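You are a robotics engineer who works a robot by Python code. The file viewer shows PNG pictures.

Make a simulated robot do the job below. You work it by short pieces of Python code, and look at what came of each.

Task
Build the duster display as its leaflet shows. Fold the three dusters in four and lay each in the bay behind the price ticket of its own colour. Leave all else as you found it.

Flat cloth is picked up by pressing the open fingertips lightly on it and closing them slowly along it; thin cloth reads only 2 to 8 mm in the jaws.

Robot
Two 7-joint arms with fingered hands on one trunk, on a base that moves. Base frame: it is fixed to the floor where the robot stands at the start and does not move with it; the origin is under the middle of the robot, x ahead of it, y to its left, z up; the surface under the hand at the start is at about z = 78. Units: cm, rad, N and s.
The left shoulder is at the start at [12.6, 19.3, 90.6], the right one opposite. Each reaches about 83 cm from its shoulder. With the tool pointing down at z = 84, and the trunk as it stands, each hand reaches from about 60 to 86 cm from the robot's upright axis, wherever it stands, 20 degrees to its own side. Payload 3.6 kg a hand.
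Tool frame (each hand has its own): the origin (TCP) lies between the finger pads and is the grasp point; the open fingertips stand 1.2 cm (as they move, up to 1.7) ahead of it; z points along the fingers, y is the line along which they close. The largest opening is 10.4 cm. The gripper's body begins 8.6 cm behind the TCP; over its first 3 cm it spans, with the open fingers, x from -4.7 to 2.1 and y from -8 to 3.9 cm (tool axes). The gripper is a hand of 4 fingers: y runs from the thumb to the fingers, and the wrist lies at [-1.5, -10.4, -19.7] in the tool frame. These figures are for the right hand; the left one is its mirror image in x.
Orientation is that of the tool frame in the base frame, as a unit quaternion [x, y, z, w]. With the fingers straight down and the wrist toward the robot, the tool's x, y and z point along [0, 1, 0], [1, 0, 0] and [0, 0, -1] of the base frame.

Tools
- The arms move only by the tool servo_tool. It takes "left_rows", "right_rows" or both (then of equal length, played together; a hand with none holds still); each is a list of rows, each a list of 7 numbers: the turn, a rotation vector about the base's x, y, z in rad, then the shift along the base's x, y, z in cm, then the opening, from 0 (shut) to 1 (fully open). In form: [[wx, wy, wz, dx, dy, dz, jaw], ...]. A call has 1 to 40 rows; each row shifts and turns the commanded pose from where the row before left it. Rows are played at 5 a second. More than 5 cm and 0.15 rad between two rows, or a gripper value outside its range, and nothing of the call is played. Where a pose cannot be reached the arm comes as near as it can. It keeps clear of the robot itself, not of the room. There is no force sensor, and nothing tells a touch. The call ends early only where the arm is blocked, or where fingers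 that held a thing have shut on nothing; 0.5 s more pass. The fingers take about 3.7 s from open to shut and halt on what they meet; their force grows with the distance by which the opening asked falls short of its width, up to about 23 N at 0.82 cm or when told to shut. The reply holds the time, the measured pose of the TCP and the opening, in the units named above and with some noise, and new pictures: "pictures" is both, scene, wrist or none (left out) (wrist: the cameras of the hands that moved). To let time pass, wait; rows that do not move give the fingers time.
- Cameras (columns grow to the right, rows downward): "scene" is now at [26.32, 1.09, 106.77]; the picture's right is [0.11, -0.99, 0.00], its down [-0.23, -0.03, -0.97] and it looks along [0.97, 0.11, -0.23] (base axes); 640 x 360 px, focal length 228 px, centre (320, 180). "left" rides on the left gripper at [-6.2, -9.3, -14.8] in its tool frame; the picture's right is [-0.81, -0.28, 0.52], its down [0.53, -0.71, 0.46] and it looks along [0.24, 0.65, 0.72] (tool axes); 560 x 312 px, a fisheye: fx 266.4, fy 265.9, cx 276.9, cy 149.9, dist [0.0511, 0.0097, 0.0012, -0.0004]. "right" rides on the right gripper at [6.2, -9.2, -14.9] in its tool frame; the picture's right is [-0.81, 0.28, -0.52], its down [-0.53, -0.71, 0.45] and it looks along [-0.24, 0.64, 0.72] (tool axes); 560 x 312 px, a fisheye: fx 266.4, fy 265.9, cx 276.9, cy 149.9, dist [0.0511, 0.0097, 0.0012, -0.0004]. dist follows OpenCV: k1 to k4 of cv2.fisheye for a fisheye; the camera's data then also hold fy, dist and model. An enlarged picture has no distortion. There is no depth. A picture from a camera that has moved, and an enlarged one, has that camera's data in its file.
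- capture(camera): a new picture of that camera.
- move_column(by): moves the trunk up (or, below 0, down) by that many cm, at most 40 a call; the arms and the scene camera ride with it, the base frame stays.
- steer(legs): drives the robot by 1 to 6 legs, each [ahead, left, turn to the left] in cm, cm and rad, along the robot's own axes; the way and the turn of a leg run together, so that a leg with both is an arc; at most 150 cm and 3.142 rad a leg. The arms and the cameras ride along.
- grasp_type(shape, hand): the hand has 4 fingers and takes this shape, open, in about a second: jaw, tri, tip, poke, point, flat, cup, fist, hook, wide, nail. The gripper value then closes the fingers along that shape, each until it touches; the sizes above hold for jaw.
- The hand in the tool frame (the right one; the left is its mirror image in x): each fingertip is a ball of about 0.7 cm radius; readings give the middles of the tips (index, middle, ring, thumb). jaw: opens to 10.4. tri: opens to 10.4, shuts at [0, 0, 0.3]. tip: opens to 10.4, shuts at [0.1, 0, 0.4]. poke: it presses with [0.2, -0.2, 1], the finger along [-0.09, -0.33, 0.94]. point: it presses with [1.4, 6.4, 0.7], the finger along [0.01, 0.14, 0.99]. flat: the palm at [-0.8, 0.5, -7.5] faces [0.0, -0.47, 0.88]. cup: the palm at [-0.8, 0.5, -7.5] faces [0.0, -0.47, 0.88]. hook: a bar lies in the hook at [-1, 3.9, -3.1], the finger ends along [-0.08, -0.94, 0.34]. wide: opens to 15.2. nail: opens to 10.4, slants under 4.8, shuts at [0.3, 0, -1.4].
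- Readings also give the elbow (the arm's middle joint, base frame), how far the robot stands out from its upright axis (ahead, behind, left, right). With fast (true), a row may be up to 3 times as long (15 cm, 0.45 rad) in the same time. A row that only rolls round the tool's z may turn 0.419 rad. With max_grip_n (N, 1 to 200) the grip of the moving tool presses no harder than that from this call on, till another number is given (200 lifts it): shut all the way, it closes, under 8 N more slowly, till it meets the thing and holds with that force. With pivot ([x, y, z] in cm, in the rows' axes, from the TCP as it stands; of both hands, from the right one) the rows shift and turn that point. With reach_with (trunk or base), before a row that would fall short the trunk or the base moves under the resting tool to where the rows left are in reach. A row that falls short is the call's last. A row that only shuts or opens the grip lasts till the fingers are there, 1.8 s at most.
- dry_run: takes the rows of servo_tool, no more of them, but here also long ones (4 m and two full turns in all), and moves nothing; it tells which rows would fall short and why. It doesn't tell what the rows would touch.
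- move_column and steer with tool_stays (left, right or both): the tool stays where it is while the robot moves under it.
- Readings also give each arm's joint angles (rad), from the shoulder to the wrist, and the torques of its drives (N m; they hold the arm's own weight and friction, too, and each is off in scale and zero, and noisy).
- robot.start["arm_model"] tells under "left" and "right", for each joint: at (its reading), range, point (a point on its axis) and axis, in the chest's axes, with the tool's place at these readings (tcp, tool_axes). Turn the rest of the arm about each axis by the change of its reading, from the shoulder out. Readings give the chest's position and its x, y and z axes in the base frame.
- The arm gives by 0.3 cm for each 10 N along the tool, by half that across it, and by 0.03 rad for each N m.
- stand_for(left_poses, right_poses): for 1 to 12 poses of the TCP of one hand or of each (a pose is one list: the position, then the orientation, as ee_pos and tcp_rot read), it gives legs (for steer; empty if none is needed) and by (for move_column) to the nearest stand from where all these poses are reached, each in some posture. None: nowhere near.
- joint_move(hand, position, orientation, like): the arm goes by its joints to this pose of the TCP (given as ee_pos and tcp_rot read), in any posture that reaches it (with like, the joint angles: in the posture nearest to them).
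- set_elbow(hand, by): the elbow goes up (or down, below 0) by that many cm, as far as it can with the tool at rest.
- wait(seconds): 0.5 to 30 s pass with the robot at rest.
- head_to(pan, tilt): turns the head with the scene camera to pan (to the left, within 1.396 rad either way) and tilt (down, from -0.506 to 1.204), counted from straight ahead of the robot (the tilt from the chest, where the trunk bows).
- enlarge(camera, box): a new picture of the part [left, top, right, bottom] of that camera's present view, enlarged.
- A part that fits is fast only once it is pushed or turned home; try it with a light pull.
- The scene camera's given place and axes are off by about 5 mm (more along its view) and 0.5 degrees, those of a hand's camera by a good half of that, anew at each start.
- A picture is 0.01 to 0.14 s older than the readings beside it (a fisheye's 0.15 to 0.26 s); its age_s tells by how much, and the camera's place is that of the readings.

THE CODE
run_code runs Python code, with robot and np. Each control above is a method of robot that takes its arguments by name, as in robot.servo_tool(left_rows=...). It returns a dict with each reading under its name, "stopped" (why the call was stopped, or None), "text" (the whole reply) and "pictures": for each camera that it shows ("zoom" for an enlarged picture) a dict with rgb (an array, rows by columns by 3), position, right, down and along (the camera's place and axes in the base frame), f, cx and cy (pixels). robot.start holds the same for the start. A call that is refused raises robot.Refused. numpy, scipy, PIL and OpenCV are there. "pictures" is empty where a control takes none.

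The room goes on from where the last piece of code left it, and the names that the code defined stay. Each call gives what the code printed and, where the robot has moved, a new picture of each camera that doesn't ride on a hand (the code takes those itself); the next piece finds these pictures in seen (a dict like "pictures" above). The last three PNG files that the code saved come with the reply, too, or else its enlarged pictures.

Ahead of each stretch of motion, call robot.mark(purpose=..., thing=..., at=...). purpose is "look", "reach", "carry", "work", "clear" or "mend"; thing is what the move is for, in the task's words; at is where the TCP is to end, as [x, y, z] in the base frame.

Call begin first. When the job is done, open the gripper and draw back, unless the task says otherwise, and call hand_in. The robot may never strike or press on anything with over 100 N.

Request:
begin()

```text
The code runs in /workdir/runs/start0.
t: 0.0
left_ee_pos: [44.69, 26.17, 95.41]
left_tcp_rot: [0.706, 0.708, 0.0, 0.0]
left_gripper_width: 10.36
left_shape: jaw
left_fingertips: [[-0.57, 5.75, 0.3], [1.14, 5.91, 0.36], [2.83, 5.97, 0.02], [0.04, -5.88, 0.15]]
left_joint angles: [2.742, 1.23, -1.08, 2.15, 1.663, -1.845, 0.916]
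left_joint torques: [8.83, -3.51, 3.83, -2.31, -0.42, 0.27, 0.05]
left_elbow: [23.8, 47.8, 97.2]
right_ee_pos: [47.15, -13.27, 104.58]
right_tcp_rot: [0.706, 0.708, 0.001, -0.001]
right_gripper_width: 10.36
right_shape: jaw
right_fingertips: [[0.57, 5.81, 0.29], [-1.18, 5.98, 0.38], [-2.77, 5.91, 0.02], [-0.02, -5.94, 0.21]]
right_joint angles: [2.911, 0.688, -1.093, 1.812, -1.499, 2.009, -2.012]
right_joint torques: [10.61, -2.76, 4.36, -3.0, -0.6, -0.3, -0.09]
right_elbow: [33.3, -37.11, 106.1]
trunk travel left (down, up): [-14.1, 39.5]
robot x, y, heading: [-0.09, -0.18, -0.002]
stands out: [55.0, 30.0, 55.0, 44.0]
chest position: [11.18, 0.0, 91.99]
chest axes: [[0.7331, 0.0, -0.6802], [0.0, 1.0, 0.0], [0.6802, 0.0, 0.7331]]
head pan, tilt: [0.112, 0.23]
at 0 s; pictures: scene
```

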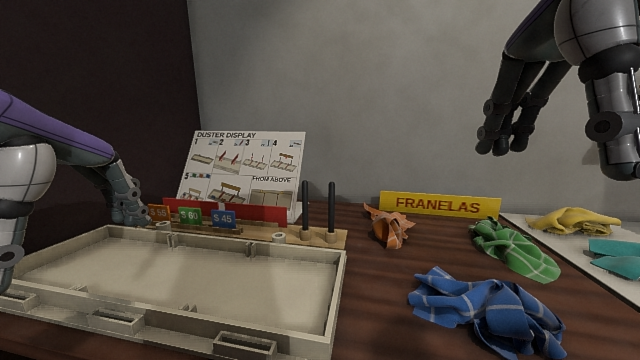

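```python
print(robot.start.keys())
for k,v in robot.start.items():
    if k not in('pictures','text'): print(k,v)
p=robot.start['pictures']['scene']
print({k:v for k,v in p.items() if k!='rgb'})
r=robot.enlarge(camera='scene',box=[170,120,320,220])
print(r['text'])
r=robot.enlarge(camera='scene',box=[130,170,360,270])
```

```text
dict_keys(['stopped', 'text', 't', 'left_ee_pos', 'left_tcp_rot', 'left_gripper_width', 'left_shape', 'left_fingertips', 'left_joint angles', 'left_joint torques', 'left_elbow', 'right_ee_pos', 'right_tcp_rot', 'right_gripper_width', 'right_shape', 'right_fingertips', 'right_joint angles', 'right_joint torques', 'right_elbow', 'trunk travel left (down, up)', 'robot x, y, heading', 'stands out', 'chest position', 'chest axes', 'head pan, tilt', 'pictures', 'arm_model'])
stopped None
t 0.0
left_ee_pos [44.69, 26.17, 95.41]
left_tcp_rot [0.706, 0.708, 0.0, 0.0]
left_gripper_width 10.36
left_shape jaw
left_fingertips [[-0.57, 5.75, 0.3], [1.14, 5.91, 0.36], [2.83, 5.97, 0.02], [0.04, -5.88, 0.15]]
left_joint angles [2.742, 1.23, -1.08, 2.15, 1.663, -1.845, 0.916]
left_joint torques [8.83, -3.51, 3.83, -2.31, -0.42, 0.27, 0.05]
left_elbow [23.8, 47.8, 97.2]
right_ee_pos [47.15, -13.27, 104.58]
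right_tcp_rot [0.706, 0.708, 0.001, -0.001]
right_gripper_width 10.36
right_shape jaw
right_fingertips [[0.57, 5.81, 0.29], [-1.18, 5.98, 0.38], [-2.77, 5.91, 0.02], [-0.02, -5.94, 0.21]]
right_joint angles [2.911, 0.688, -1.093, 1.812, -1.499, 2.009, -2.012]
right_joint torques [10.61, -2.76, 4.36, -3.0, -0.6, -0.3, -0.09]
right_elbow [33.3, -37.11, 106.1]
trunk travel left (down, up) [-14.1, 39.5]
robot x, y, heading [-0.09, -0.18, -0.002]
stands out [55.0, 30.0, 55.0, 44.0]
chest position [11.18, 0.0, 91.99]
chest axes [[0.7331, 0.0, -0.6802], [0.0, 1.0, 0.0], [0.6802, 0.0, 0.7331]]
head pan, tilt [0.112, 0.23]
arm_model {'left': {'at': [2.74209, 1.23028, -1.08018, 2.15094, 1.6633, -1.84551, 0.91647], 'range': [[-1.15192, 2.96706], [-0.40143, 2.56563], [-2.56563, 2.56563], [0.03491, 2.51327], [-2.86234, 2.86234], [-2.00713, 2.00713], [-3.00197, 3.00197]], 'point': [[2.0, 12.46, 0.0], [2.0, 19.26, 0.0], [3.22, 28.08, 2.88], [5.73, 47.81, 12.37], [4.36, 42.61, 20.4], [1.15, 27.66, 32.64], [6.57, 27.66, 31.68]], 'axis': [[0.0, -1.0, 0.0], [-0.9212, 0.0, 0.389], [-0.1299, -0.9426, -0.3077], [0.9853, -0.1574, 0.066], [0.1638, 0.7631, -0.6252], [-0.1388, -0.6096, -0.7804], [-0.9845, -0.0004, 0.1755]], 'slides': [False, False, False, False, False, False, False], 'tcp': [22.23, 26.17, 25.3], 'tool_axes': [[-0.0007, 1.0, -0.0012], [0.7326, 0.0013, 0.6806], [0.6806, -0.0004, -0.7326]]}, 'right': {'at': [2.91034, 0.68818, -1.09258, 1.81235, -1.49994, 2.00852, -2.01289], 'range': [[-1.15192, 2.96706], [-0.40143, 2.56563], [-2.56563, 2.56563], [0.03491, 2.51327], [-2.86234, 2.86234], [-2.00713, 2.00713], [-3.00197, 3.00197]], 'point': [[2.0, -12.46, 0.0], [2.0, -19.26, 0.0], [3.66, -25.21, 7.04], [6.59, -37.08, 25.37], [3.63, -30.86, 32.15], [-3.26, -14.84, 41.07], [2.15, -14.83,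 40.1]], 'axis': [[0.0, -1.0, 0.0], [0.9734, 0.0, -0.2292], [0.177, -0.6351, 0.7519], [-0.9311, -0.3555, -0.0811], [-0.3519, 0.8178, 0.4555], [-0.1614, 0.4263, -0.8901], [0.9842, 0.0035, -0.1768]], 'slides': [False, False, False, False, False, False, False], 'tcp': [17.8, -13.27, 33.7], 'tool_axes': [[-0.0038, 1.0, -0.0011], [0.7335, 0.0035, 0.6797], [0.6797, 0.0018, -0.7335]]}}
{'position': array([ 26.32,   1.09, 106.77]), 'right': array([ 0.1122, -0.9937,  0.    ]), 'down': array([-0.2266, -0.0256, -0.9736]), 'along': array([ 0.9675,  0.1092, -0.2281]), 'f': 227.7, 'cx': 320.0, 'cy': 180.0, 'age_s': 0.05}
3.60 times; it has an f, cx and cy of its own
at 0 s; pictures: 002_zoom.png, 003_zoom.png
```

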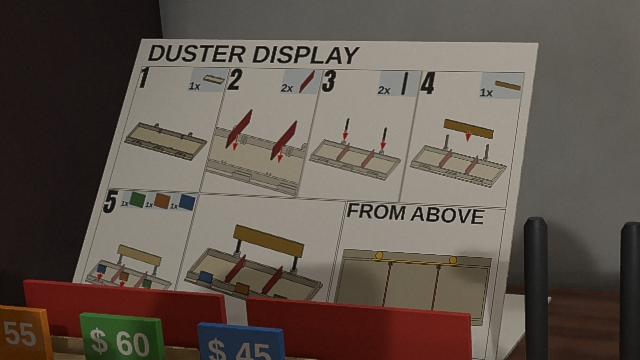

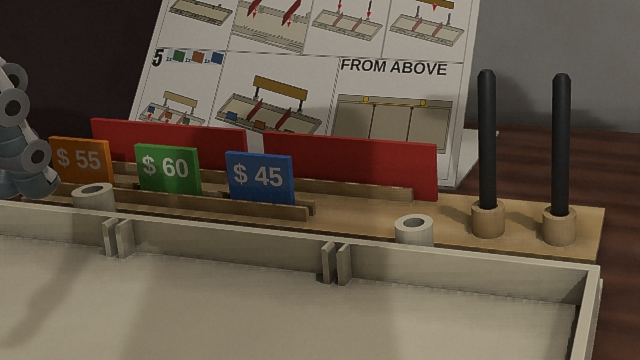

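```python
r=robot.enlarge(camera='scene',box=[180,132,260,177])
r=robot.enlarge(camera='scene',box=[232,132,312,177])
r=robot.enlarge(camera='scene',box=[175,165,255,210])
```

```text
at 0 s; pictures: 004_zoom.png, 005_zoom.png, 006_zoom.png
```

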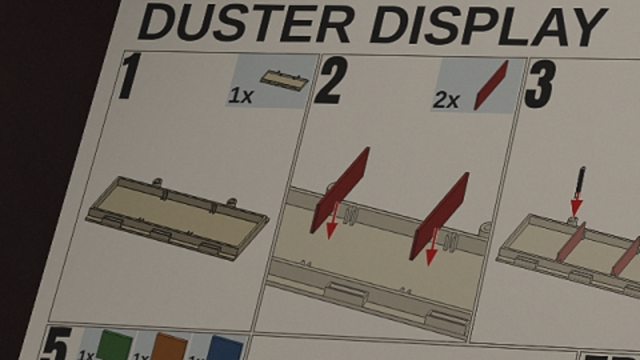

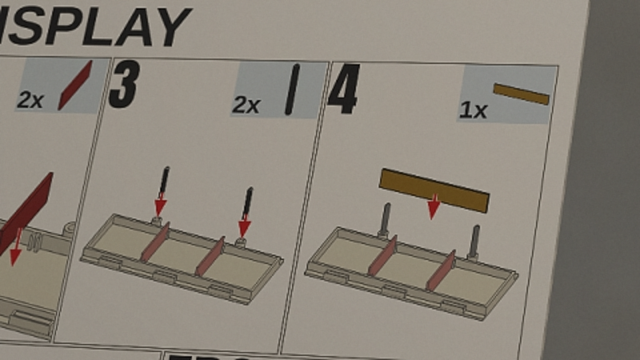

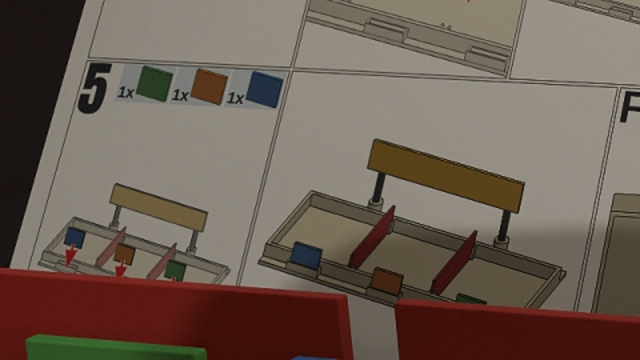

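```python
r=robot.enlarge(camera='scene',box=[350,170,640,333])
r=robot.enlarge(camera='scene',box=[0,200,284,360])
r=robot.enlarge(camera='scene',box=[232,165,312,210])
```

```text
at 0 s; pictures: 007_zoom.png, 008_zoom.png, 009_zoom.png
```

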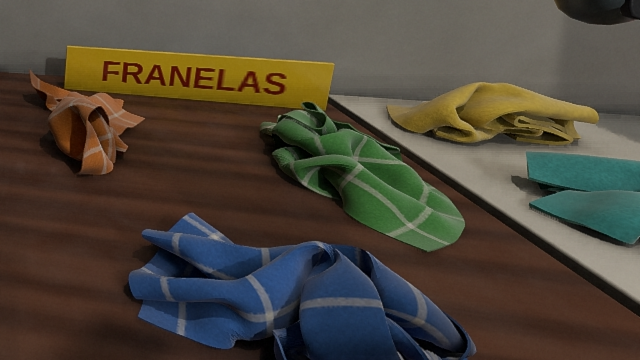

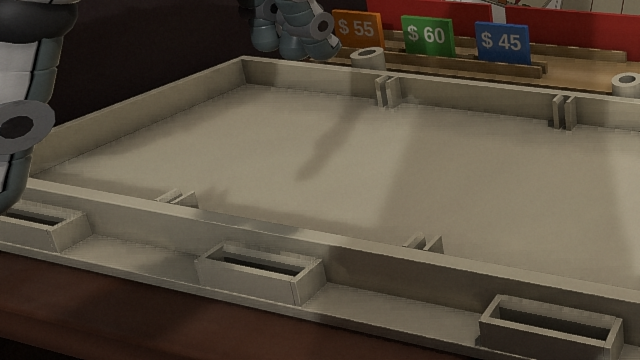

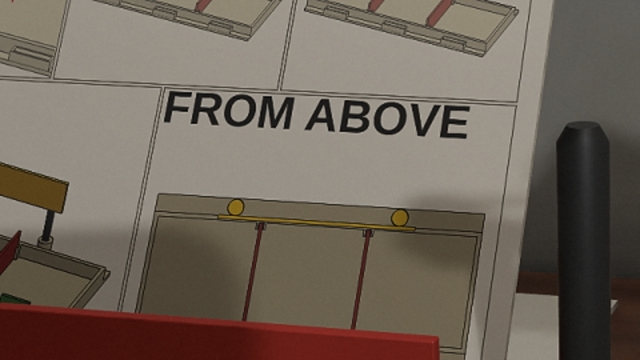

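```python
from PIL import Image
import cv2, os, pickle
def save(p,name,scale=1):
    im=Image.fromarray(p['rgb'] if isinstance(p,dict) else p)
    if scale!=1: im=im.resize((int(im.width*scale),int(im.height*scale)),Image.LANCZOS)
    im.save(name)
P={}
P['s0']=robot.start['pictures']['scene']
for c in('left','right'):
    r=robot.capture(camera=c); P[c+'0']=r['pictures'][c]
    save(P[c+'0'],c+'0.png',2)
    print({k:v for k,v in P[c+'0'].items() if k!='rgb'})
```

```text
{'position': array([ 35.38,  19.9 , 110.21]), 'right': array([-0.2745, -0.8118, -0.5154]), 'down': array([-0.7139,  0.5311, -0.4563]), 'along': array([ 0.6441,  0.2427, -0.7254]), 'f': 266.4, 'cx': 276.9, 'cy': 149.9, 'fy': 265.9, 'dist': array([ 0.0511,  0.0097,  0.0012, -0.0004]), 'model': 'fisheye', 'age_s': 0.212}
{'position': array([ 37.85,  -7.09, 119.38]), 'right': array([ 0.2784, -0.8096,  0.5167]), 'down': array([-0.7125, -0.5349, -0.4542]), 'along': array([ 0.644 , -0.2417, -0.7258]), 'f': 266.4, 'cx': 276.9, 'cy': 149.9, 'fy': 265.9, 'dist': array([ 0.0511,  0.0097,  0.0012, -0.0004]), 'model': 'fisheye', 'age_s': 0.234}
at 0 s; pictures: left0.png, right0.png
```

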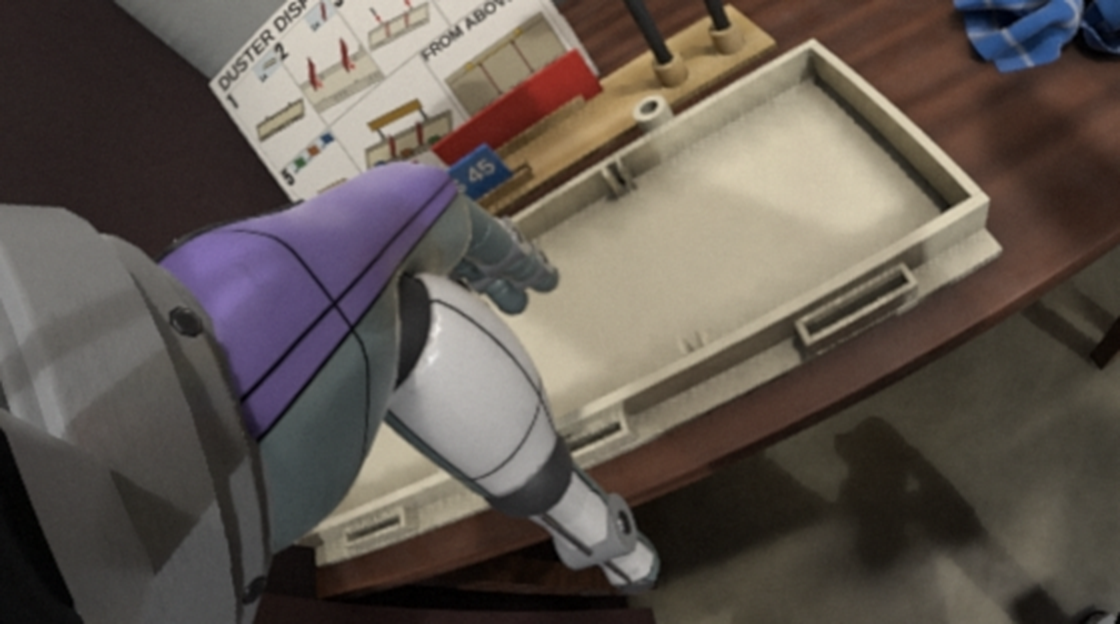

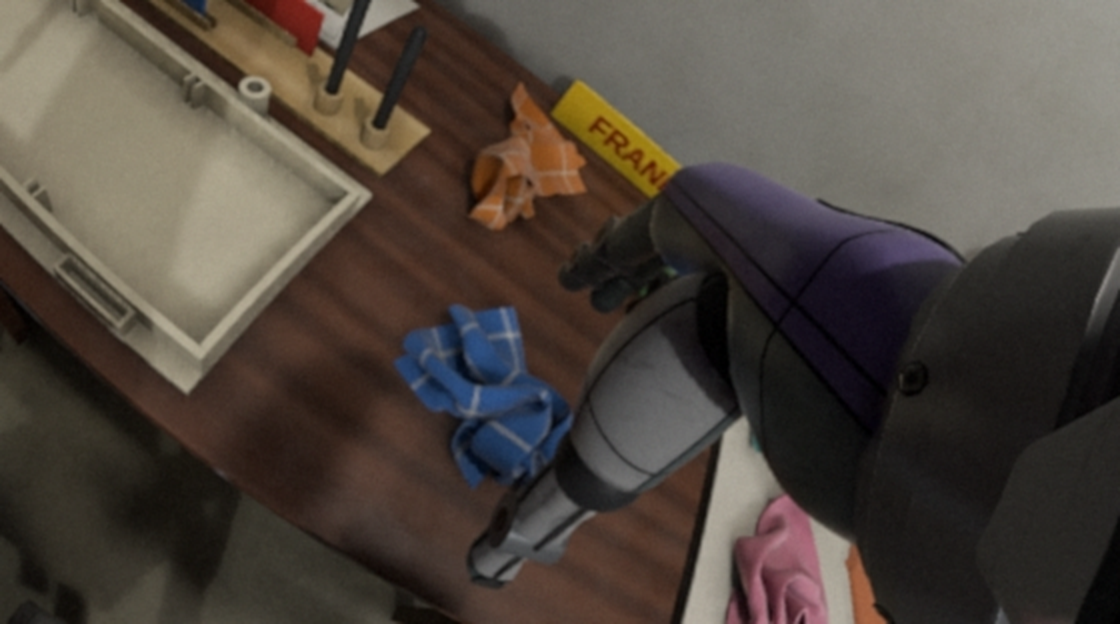

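```python
from scipy.spatial.transform import Rotation as Rot
def ray(p,u,v):
    u=np.asarray(u,float); v=np.asarray(v,float)
    if p.get('model')=='fisheye':
        K=np.array([[p['f'],0,p['cx']],[0,p['fy'],p['cy']],[0,0,1]])
        pts=np.stack([u,v],-1).reshape(-1,1,2)
        xy=cv2.fisheye.undistortPoints(pts,K,np.array(p['dist'],float).reshape(4,1)).reshape(u.shape+(2,))
        x,y=xy[...,0],xy[...,1]
    else:
        x=(u-p['cx'])/p['f']; y=(v-p['cy'])/p['f']
    d=x[...,None]*np.array(p['right'])+y[...,None]*np.array(p['down'])+np.array(p['along'])
    return d/np.linalg.norm(d,axis=-1,keepdims=True)
def proj(p,X):
    X=np.asarray(X,float)-np.array(p['position'])
    x=X@np.array(p['right']); y=X@np.array(p['down']); z=X@np.array(p['along'])
    if p.get('model')=='fisheye':
        r=np.hypot(x,y); th=np.arctan2(r,z); k=p['dist']
        td=th*(1+k[0]*th**2+k[1]*th**4+k[2]*th**6+k[3]*th**8)
        s=td/np.maximum(r,1e-9)
        return np.stack([p['cx']+p['f']*x*s,p['cy']+p['fy']*y*s],-1)
    z=np.where(z<1e-3,1e-3,z)
    return np.stack([p['cx']+p['f']*x/z,p['cy']+p['f']*y/z],-1)
def onz(p,u,v,z):
    d=ray(p,u,v); o=np.array(p['position'])
    return o+d*((z-o[2])/d[...,2])[...,None]
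def tri(*obs):
    A=np.zeros((3,3)); b=np.zeros(3); L=[]
    for p,u,v in obs:
        d=ray(p,u,v); o=np.array(p['position']); M=np.eye(3)-np.outer(d,d); A+=M; b+=M@o; L.append((M,o))
    X=np.linalg.solve(A,b)
    return X.round(2),[round(float(np.linalg.norm(M@(X-o))),2) for M,o in L]
def ortho(p,x0,x1,y0,y1,z,s=10,grid=5,name=None):
    # top view: up = +x, left = +y
    H=int((x1-x0)*s); W=int((y1-y0)*s)
    xs=x1-(np.arange(H)+.5)/s; ys=y1-(np.arange(W)+.5)/s
    X=np.stack(np.broadcast_arrays(xs[:,None],ys[None,:],z),-1).astype(float)
    uv=proj(p,X).astype(np.float32)
    im=cv2.remap(p['rgb'],uv[...,0],uv[...,1],cv2.INTER_CUBIC)
    if grid:
        ov=im.copy()
        for x in np.arange(np.ceil(x0/grid)*grid,x1+1e-6,grid):
            r=int((x1-x)*s); cv2.line(ov,(0,r),(W,r),(255,255,255),1)
        for y in np.arange(np.ceil(y0/grid)*grid,y1+1e-6,grid):
            c=int((y1-y)*s); cv2.line(ov,(c,0),(c,H),(255,255,255),1)
        im=cv2.addWeighted(ov,.25,im,.75,0)
        for x in np.arange(np.ceil(x0/grid)*grid,x1+1e-6,grid):
            r=int((x1-x)*s); cv2.putText(im,'%g'%x,(2,r-2),0,.4,(255,255,0),1)
        for y in np.arange(np.ceil(y0/grid)*grid,y1+1e-6,grid):
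            c=int((y1-y)*s); cv2.putText(im,'%g'%y,(c+2,12),0,.4,(0,255,255),1)
    if name: save(im,name)
    return im
def gam(im,g=0.7):
    return (255*(im/255.)**g).astype(np.uint8)
robot.mark(purpose='look',thing='table with tray, parts and dusters',at=[47.15,-13.27,104.58])
r=robot.head_to(pan=0.35,tilt=0.62)
P['s1']=r['pictures']['scene']; print({k:v for k,v in P['s1'].items() if k!='rgb'})
save(P['s1'],'s1.png',2)
```

```text
{'position': array([ 25.23,   3.11, 103.09]), 'right': array([ 0.342 , -0.9397,  0.    ]), 'down': array([-0.5444, -0.1981, -0.8151]), 'along': array([ 0.766 ,  0.2788, -0.5793]), 'f': 227.7, 'cx': 320.0, 'cy': 180.0, 'age_s': 0.042}
at 1 s; pictures: scene, s1.png
```

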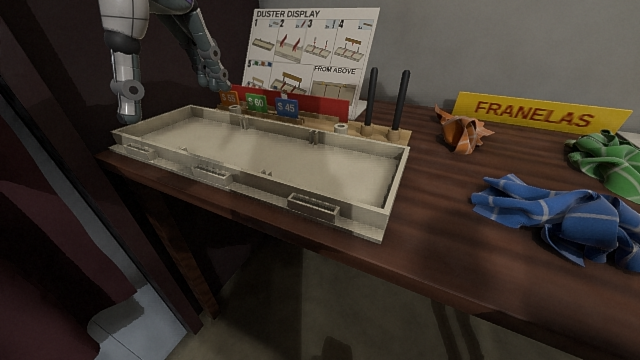

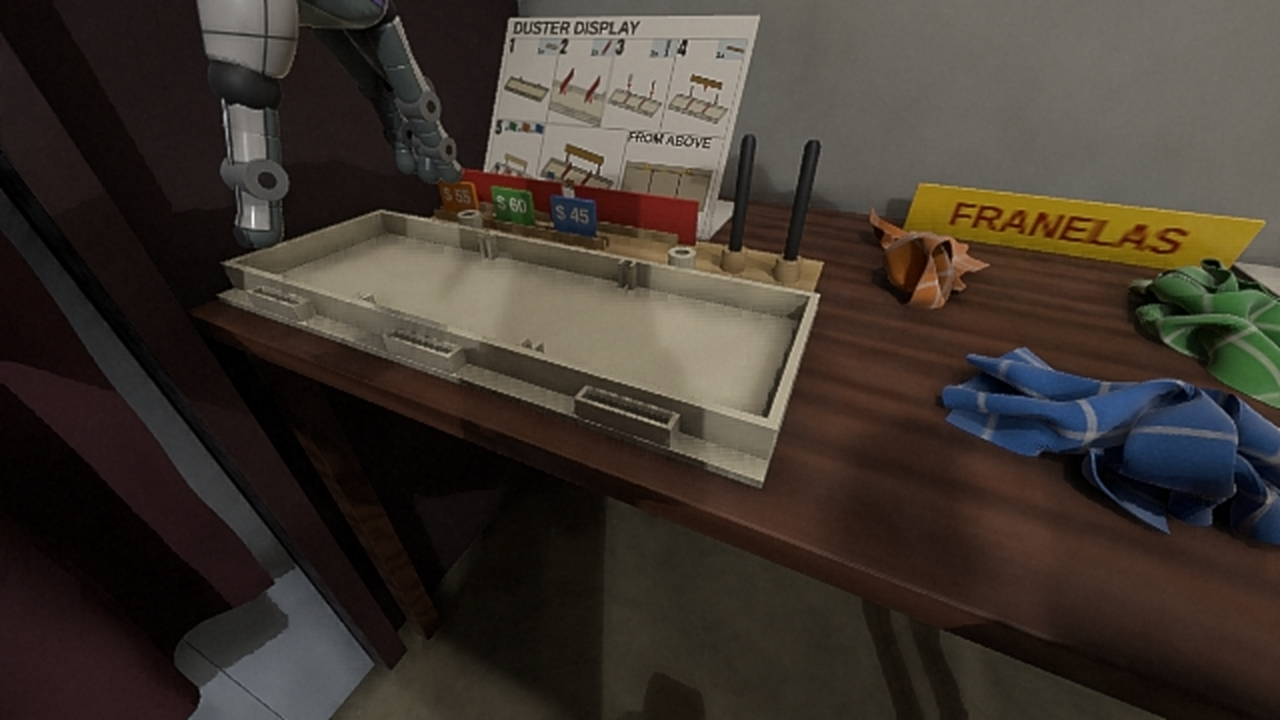

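```python
import glob
def mosaic(cam='scene',n=4,box=(0,0,640,360)):
    # stitch enlarged tiles into one high-res pinhole picture
    base=robot.capture(camera=cam)['pictures'][cam]
    W,H=640,360
    big=cv2.resize(base['rgb'],(W*n,H*n),interpolation=cv2.INTER_CUBIC)
    tw,th=W//n,H//n
    for i in range(n):
        for j in range(n):
            b=[j*tw,i*th,(j+1)*tw,(i+1)*th]
            if b[2]<=box[0] or b[0]>=box[2] or b[3]<=box[1] or b[1]>=box[3]: continue
            z=robot.enlarge(camera=cam,box=b)['pictures']['zoom']
            if i==0 and j==0: print({k:v for k,v in z.items() if k!='rgb'},z['rgb'].shape)
            big[i*H:(i+1)*H,j*W:(j+1)*W]=z['rgb']
    q=dict(base); q['rgb']=big; q['f']=base['f']*n; q['cx']=base['cx']*n; q['cy']=base['cy']*n
    return q
M1=mosaic(box=(0,0,640,270))
def crop(p,box,name,s=1,g=1,grid=0):
    im=p['rgb'][box[1]:box[3],box[0]:box[2]]
    if g!=1: im=gam(im,g)
    im=cv2.resize(im,None,fx=s,fy=s,interpolation=cv2.INTER_CUBIC)
    if grid:
        for u in range(int(np.ceil(box[0]/grid)*grid),box[2],grid):
            c=int((u-box[0])*s); cv2.line(im,(c,0),(c,8),(255,255,0),1); cv2.putText(im,str(u),(c+2,20),0,.4,(255,255,0),1)
        for v in range(int(np.ceil(box[1]/grid)*grid),box[3],grid):
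            c=int((v-box[1])*s); cv2.line(im,(0,c),(8,c),(255,255,0),1); cv2.putText(im,str(v),(10,c+4),0,.4,(255,255,0),1)
    save(im,name)
crop(M1,(400,200,1700,1000),'a.png',g=.75,grid=100)
ortho(M1,35,105,-45,70,78,s=10,name='o.png')
```

```text
{'position': array([ 25.23,   3.11, 103.09]), 'right': array([ 0.342 , -0.9397,  0.    ]), 'down': array([-0.5444, -0.1981, -0.8151]), 'along': array([ 0.766 ,  0.2788, -0.5793]), 'f': 910.9, 'cx': 1280.0, 'cy': 720.0, 'age_s': 0.042} (360, 640, 3)
at 1 s; pictures: a.png, o.png
```

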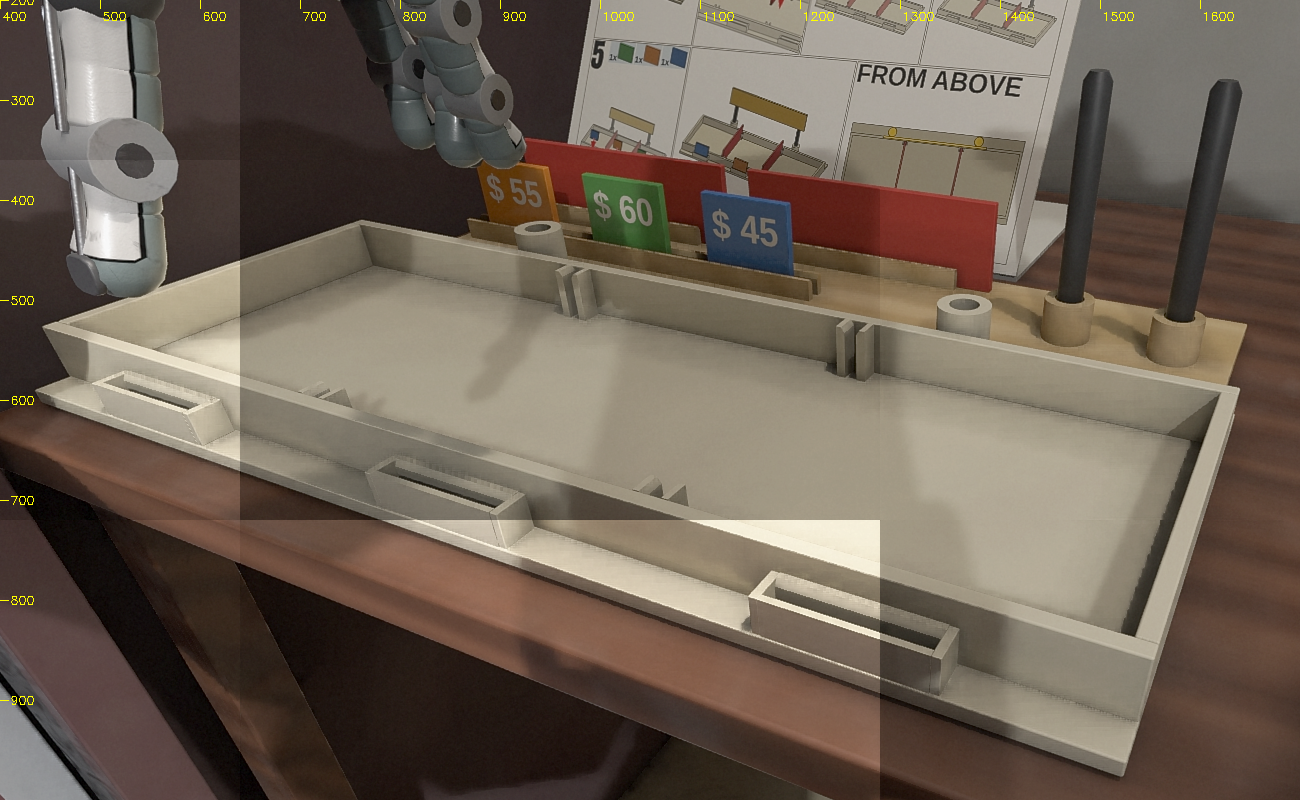

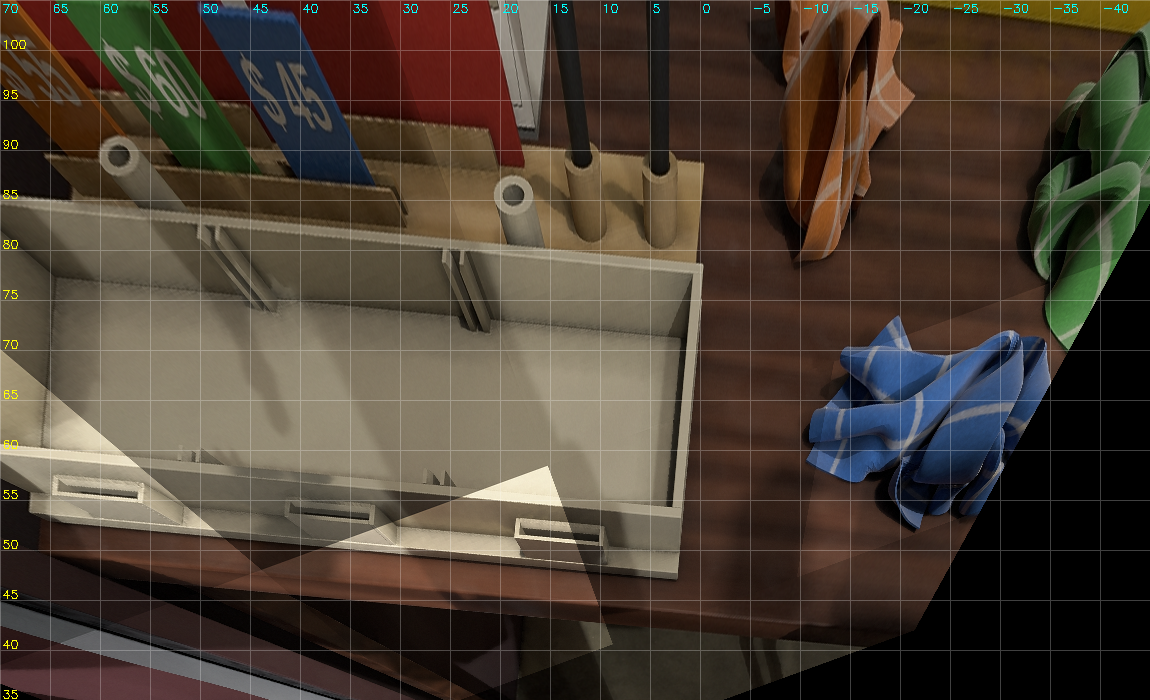

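```python
r=robot.head_to(pan=-0.4,tilt=0.55)
P['s2']=r['pictures']['scene']
M2=mosaic(box=(0,0,640,360))
crop(M2,(300,0,2560,1200),'a.png',s=.6,g=.75,grid=100)
ortho(M2,35,115,-75,20,78,s=10,name='o.png')
```

```text
{'position': array([ 25.25,  -3.62, 103.72]), 'right': array([-0.3899, -0.9208,  0.    ]), 'down': array([-0.4807,  0.2035, -0.853 ]), 'along': array([ 0.7854, -0.3326, -0.522 ]), 'f': 910.9, 'cx': 1280.0, 'cy': 720.0, 'age_s': 0.04} (360, 640, 3)
at 3 s; pictures: scene, a.png, o.png
```

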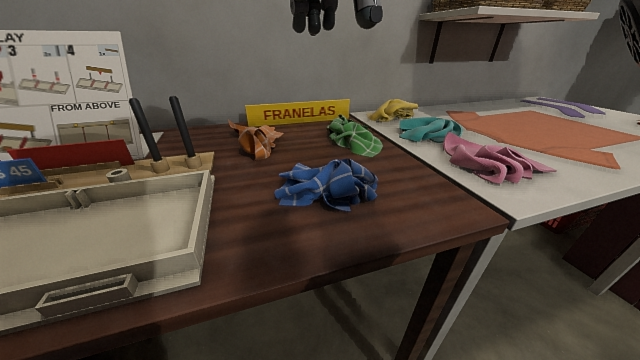

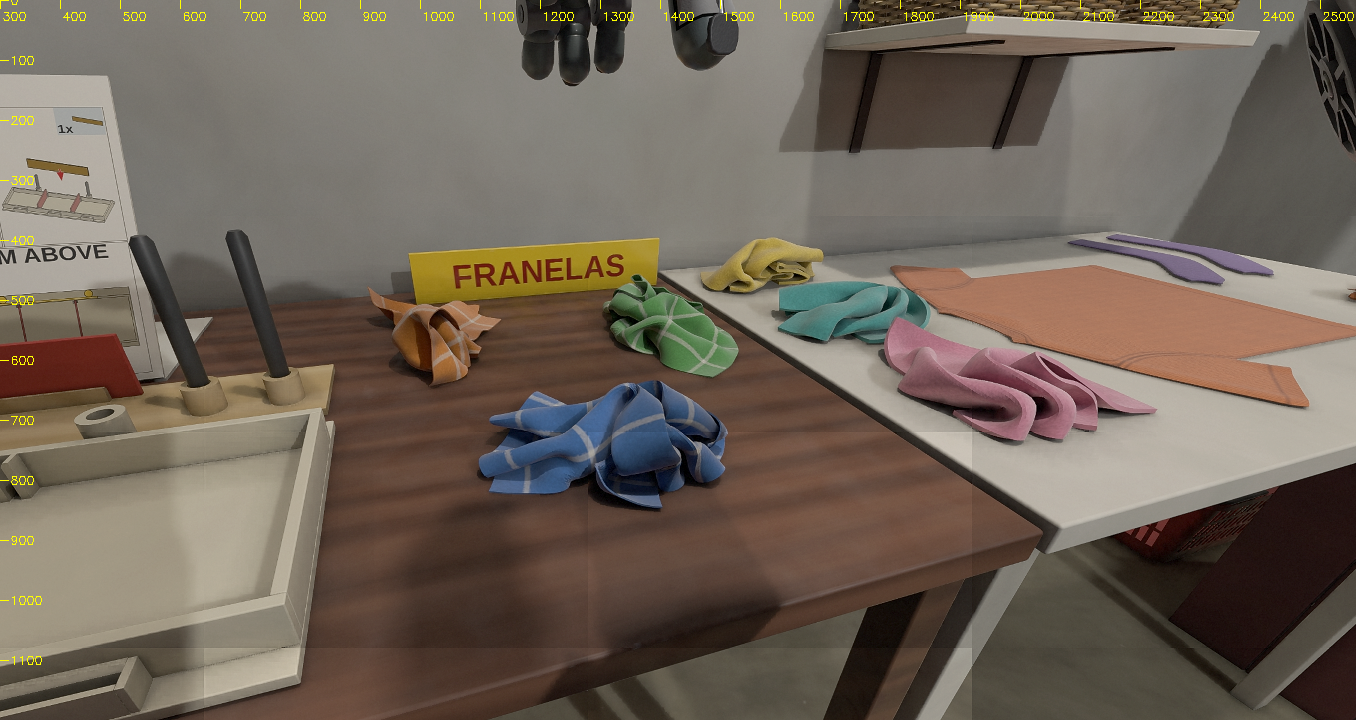

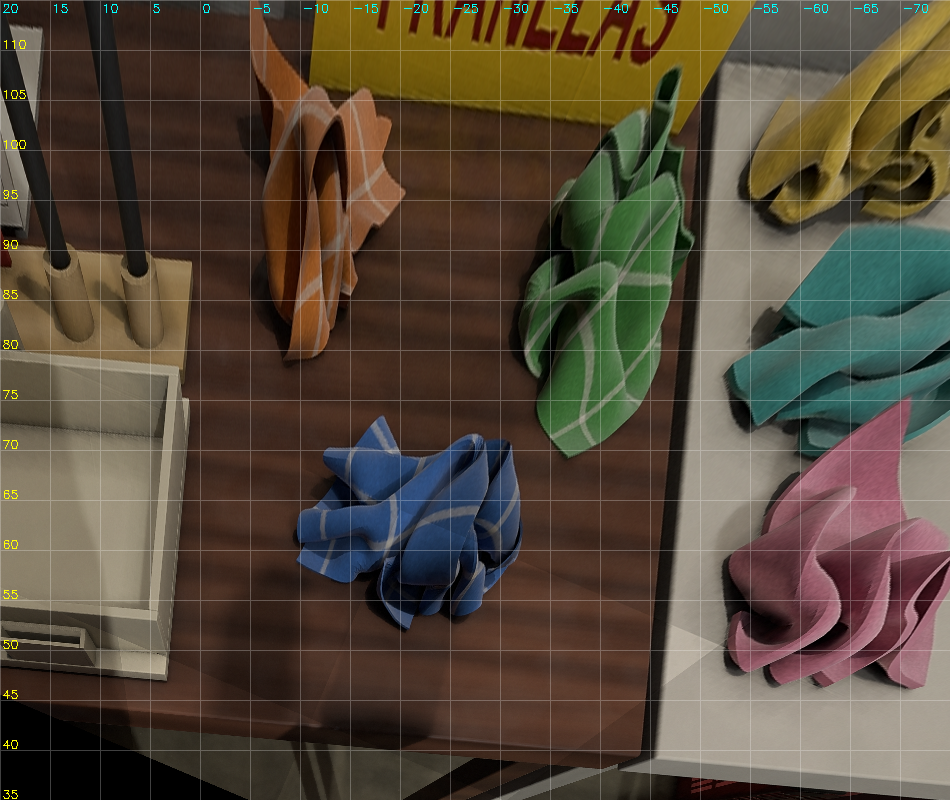

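```python
def zoom(cam,box,name=None,s=2,g=1,grid=50):
    z=robot.enlarge(camera=cam,box=box)['pictures']['zoom']
    if name:
        H,W=z['rgb'].shape[:2]
        crop(z,(0,0,W,H),name,s=s,g=g,grid=grid)
    return z
P['L0a']=zoom('left',[270,0,450,100],'a.png')
P['L0b']=zoom('left',[340,80,520,180],'b.png')
P['L0c']=zoom('left',[150,190,330,290],'c.png')
print({k:v for k,v in P['L0a'].items() if k!='rgb'},P['L0a']['rgb'].shape)
```

```text
{'position': array([ 35.38,  19.9 , 110.21]), 'right': array([-0.2745, -0.8118, -0.5154]), 'down': array([-0.7139,  0.5311, -0.4563]), 'along': array([ 0.6441,  0.2427, -0.7253]), 'f': 659.2, 'cx': 18.5, 'cy': 577.1, 'age_s': 0.202} (560, 560, 3)
at 3 s; pictures: a.png, b.png, c.png
```

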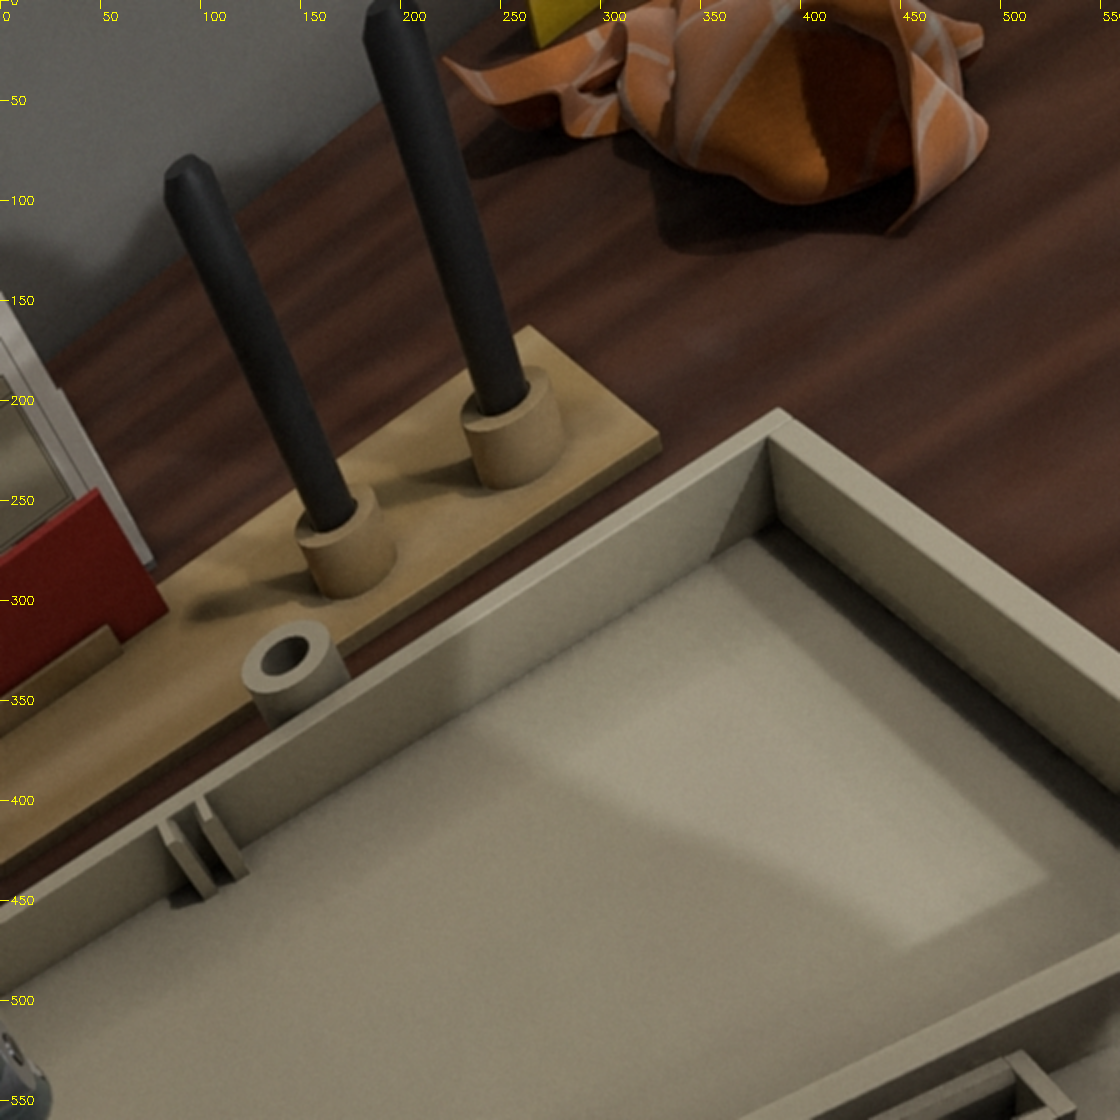

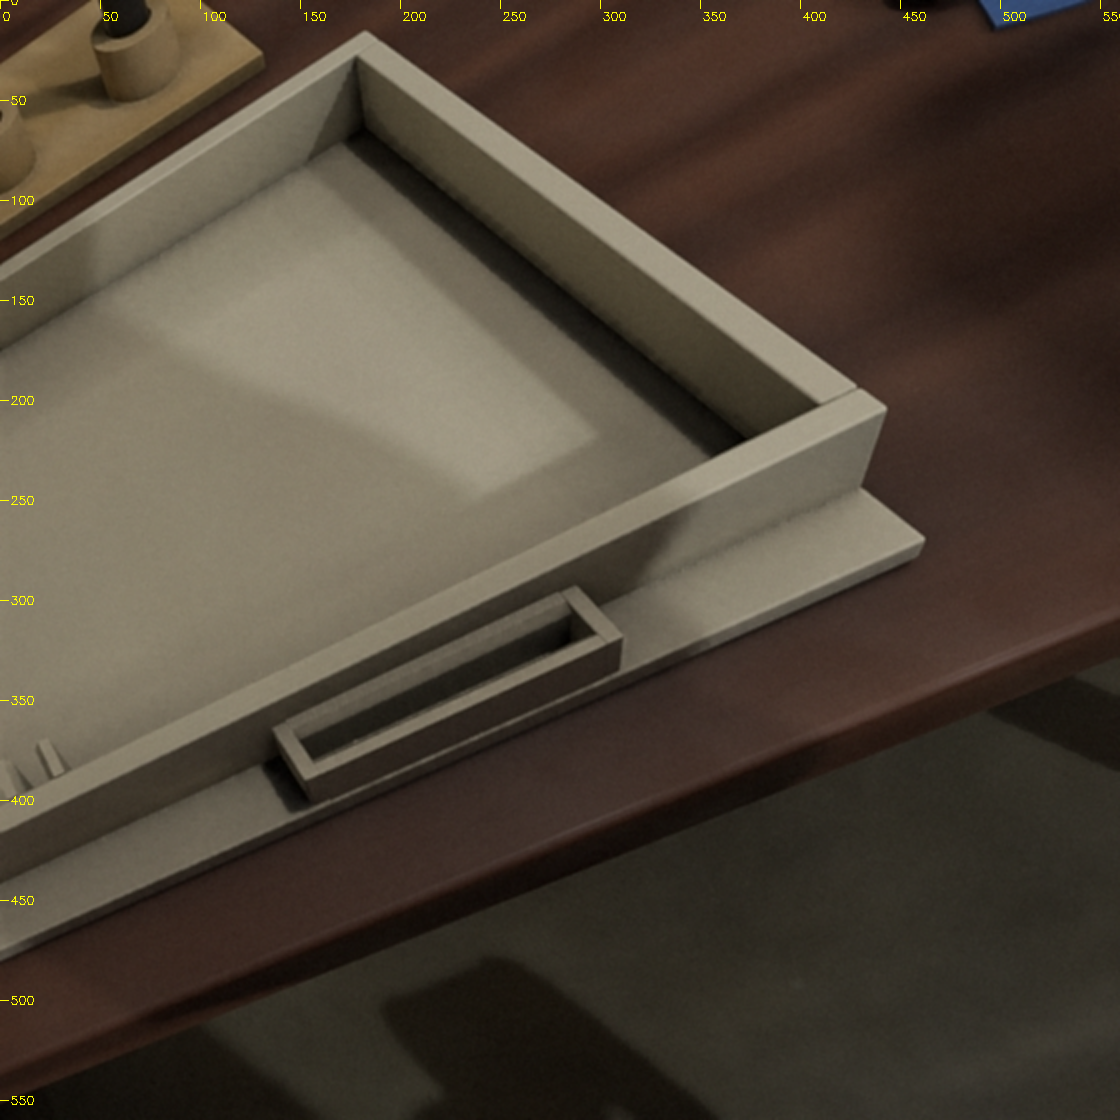

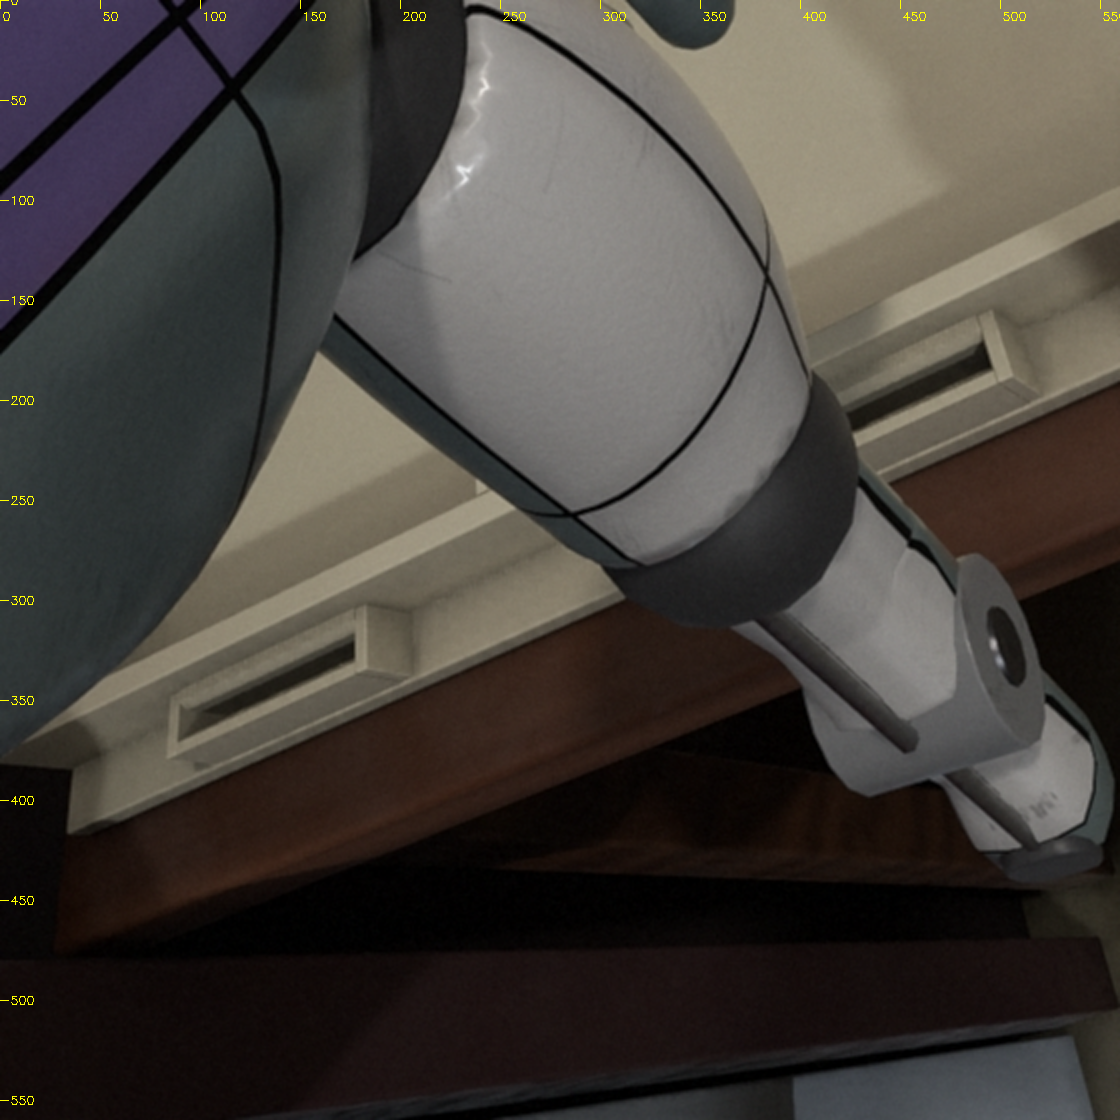

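```python
P['R0a']=zoom('right',[60,0,240,110],'a.png')
P['R0b']=zoom('right',[0,80,200,200],'b.png')
P['R0c']=zoom('right',[220,20,380,125],'c.png')
print({k:v for k,v in P['R0a'].items() if k!='rgb'},P['R0a']['rgb'].shape)
```

```text
{'position': array([ 37.86,  -7.09, 119.38]), 'right': array([ 0.2784, -0.8097,  0.5167]), 'down': array([-0.7125, -0.5349, -0.4542]), 'along': array([ 0.644 , -0.2417, -0.7258]), 'f': 568.1, 'cx': 639.5, 'cy': 544.3, 'age_s': 0.223} (560, 560, 3)
at 3 s; pictures: a.png, b.png, c.png
```

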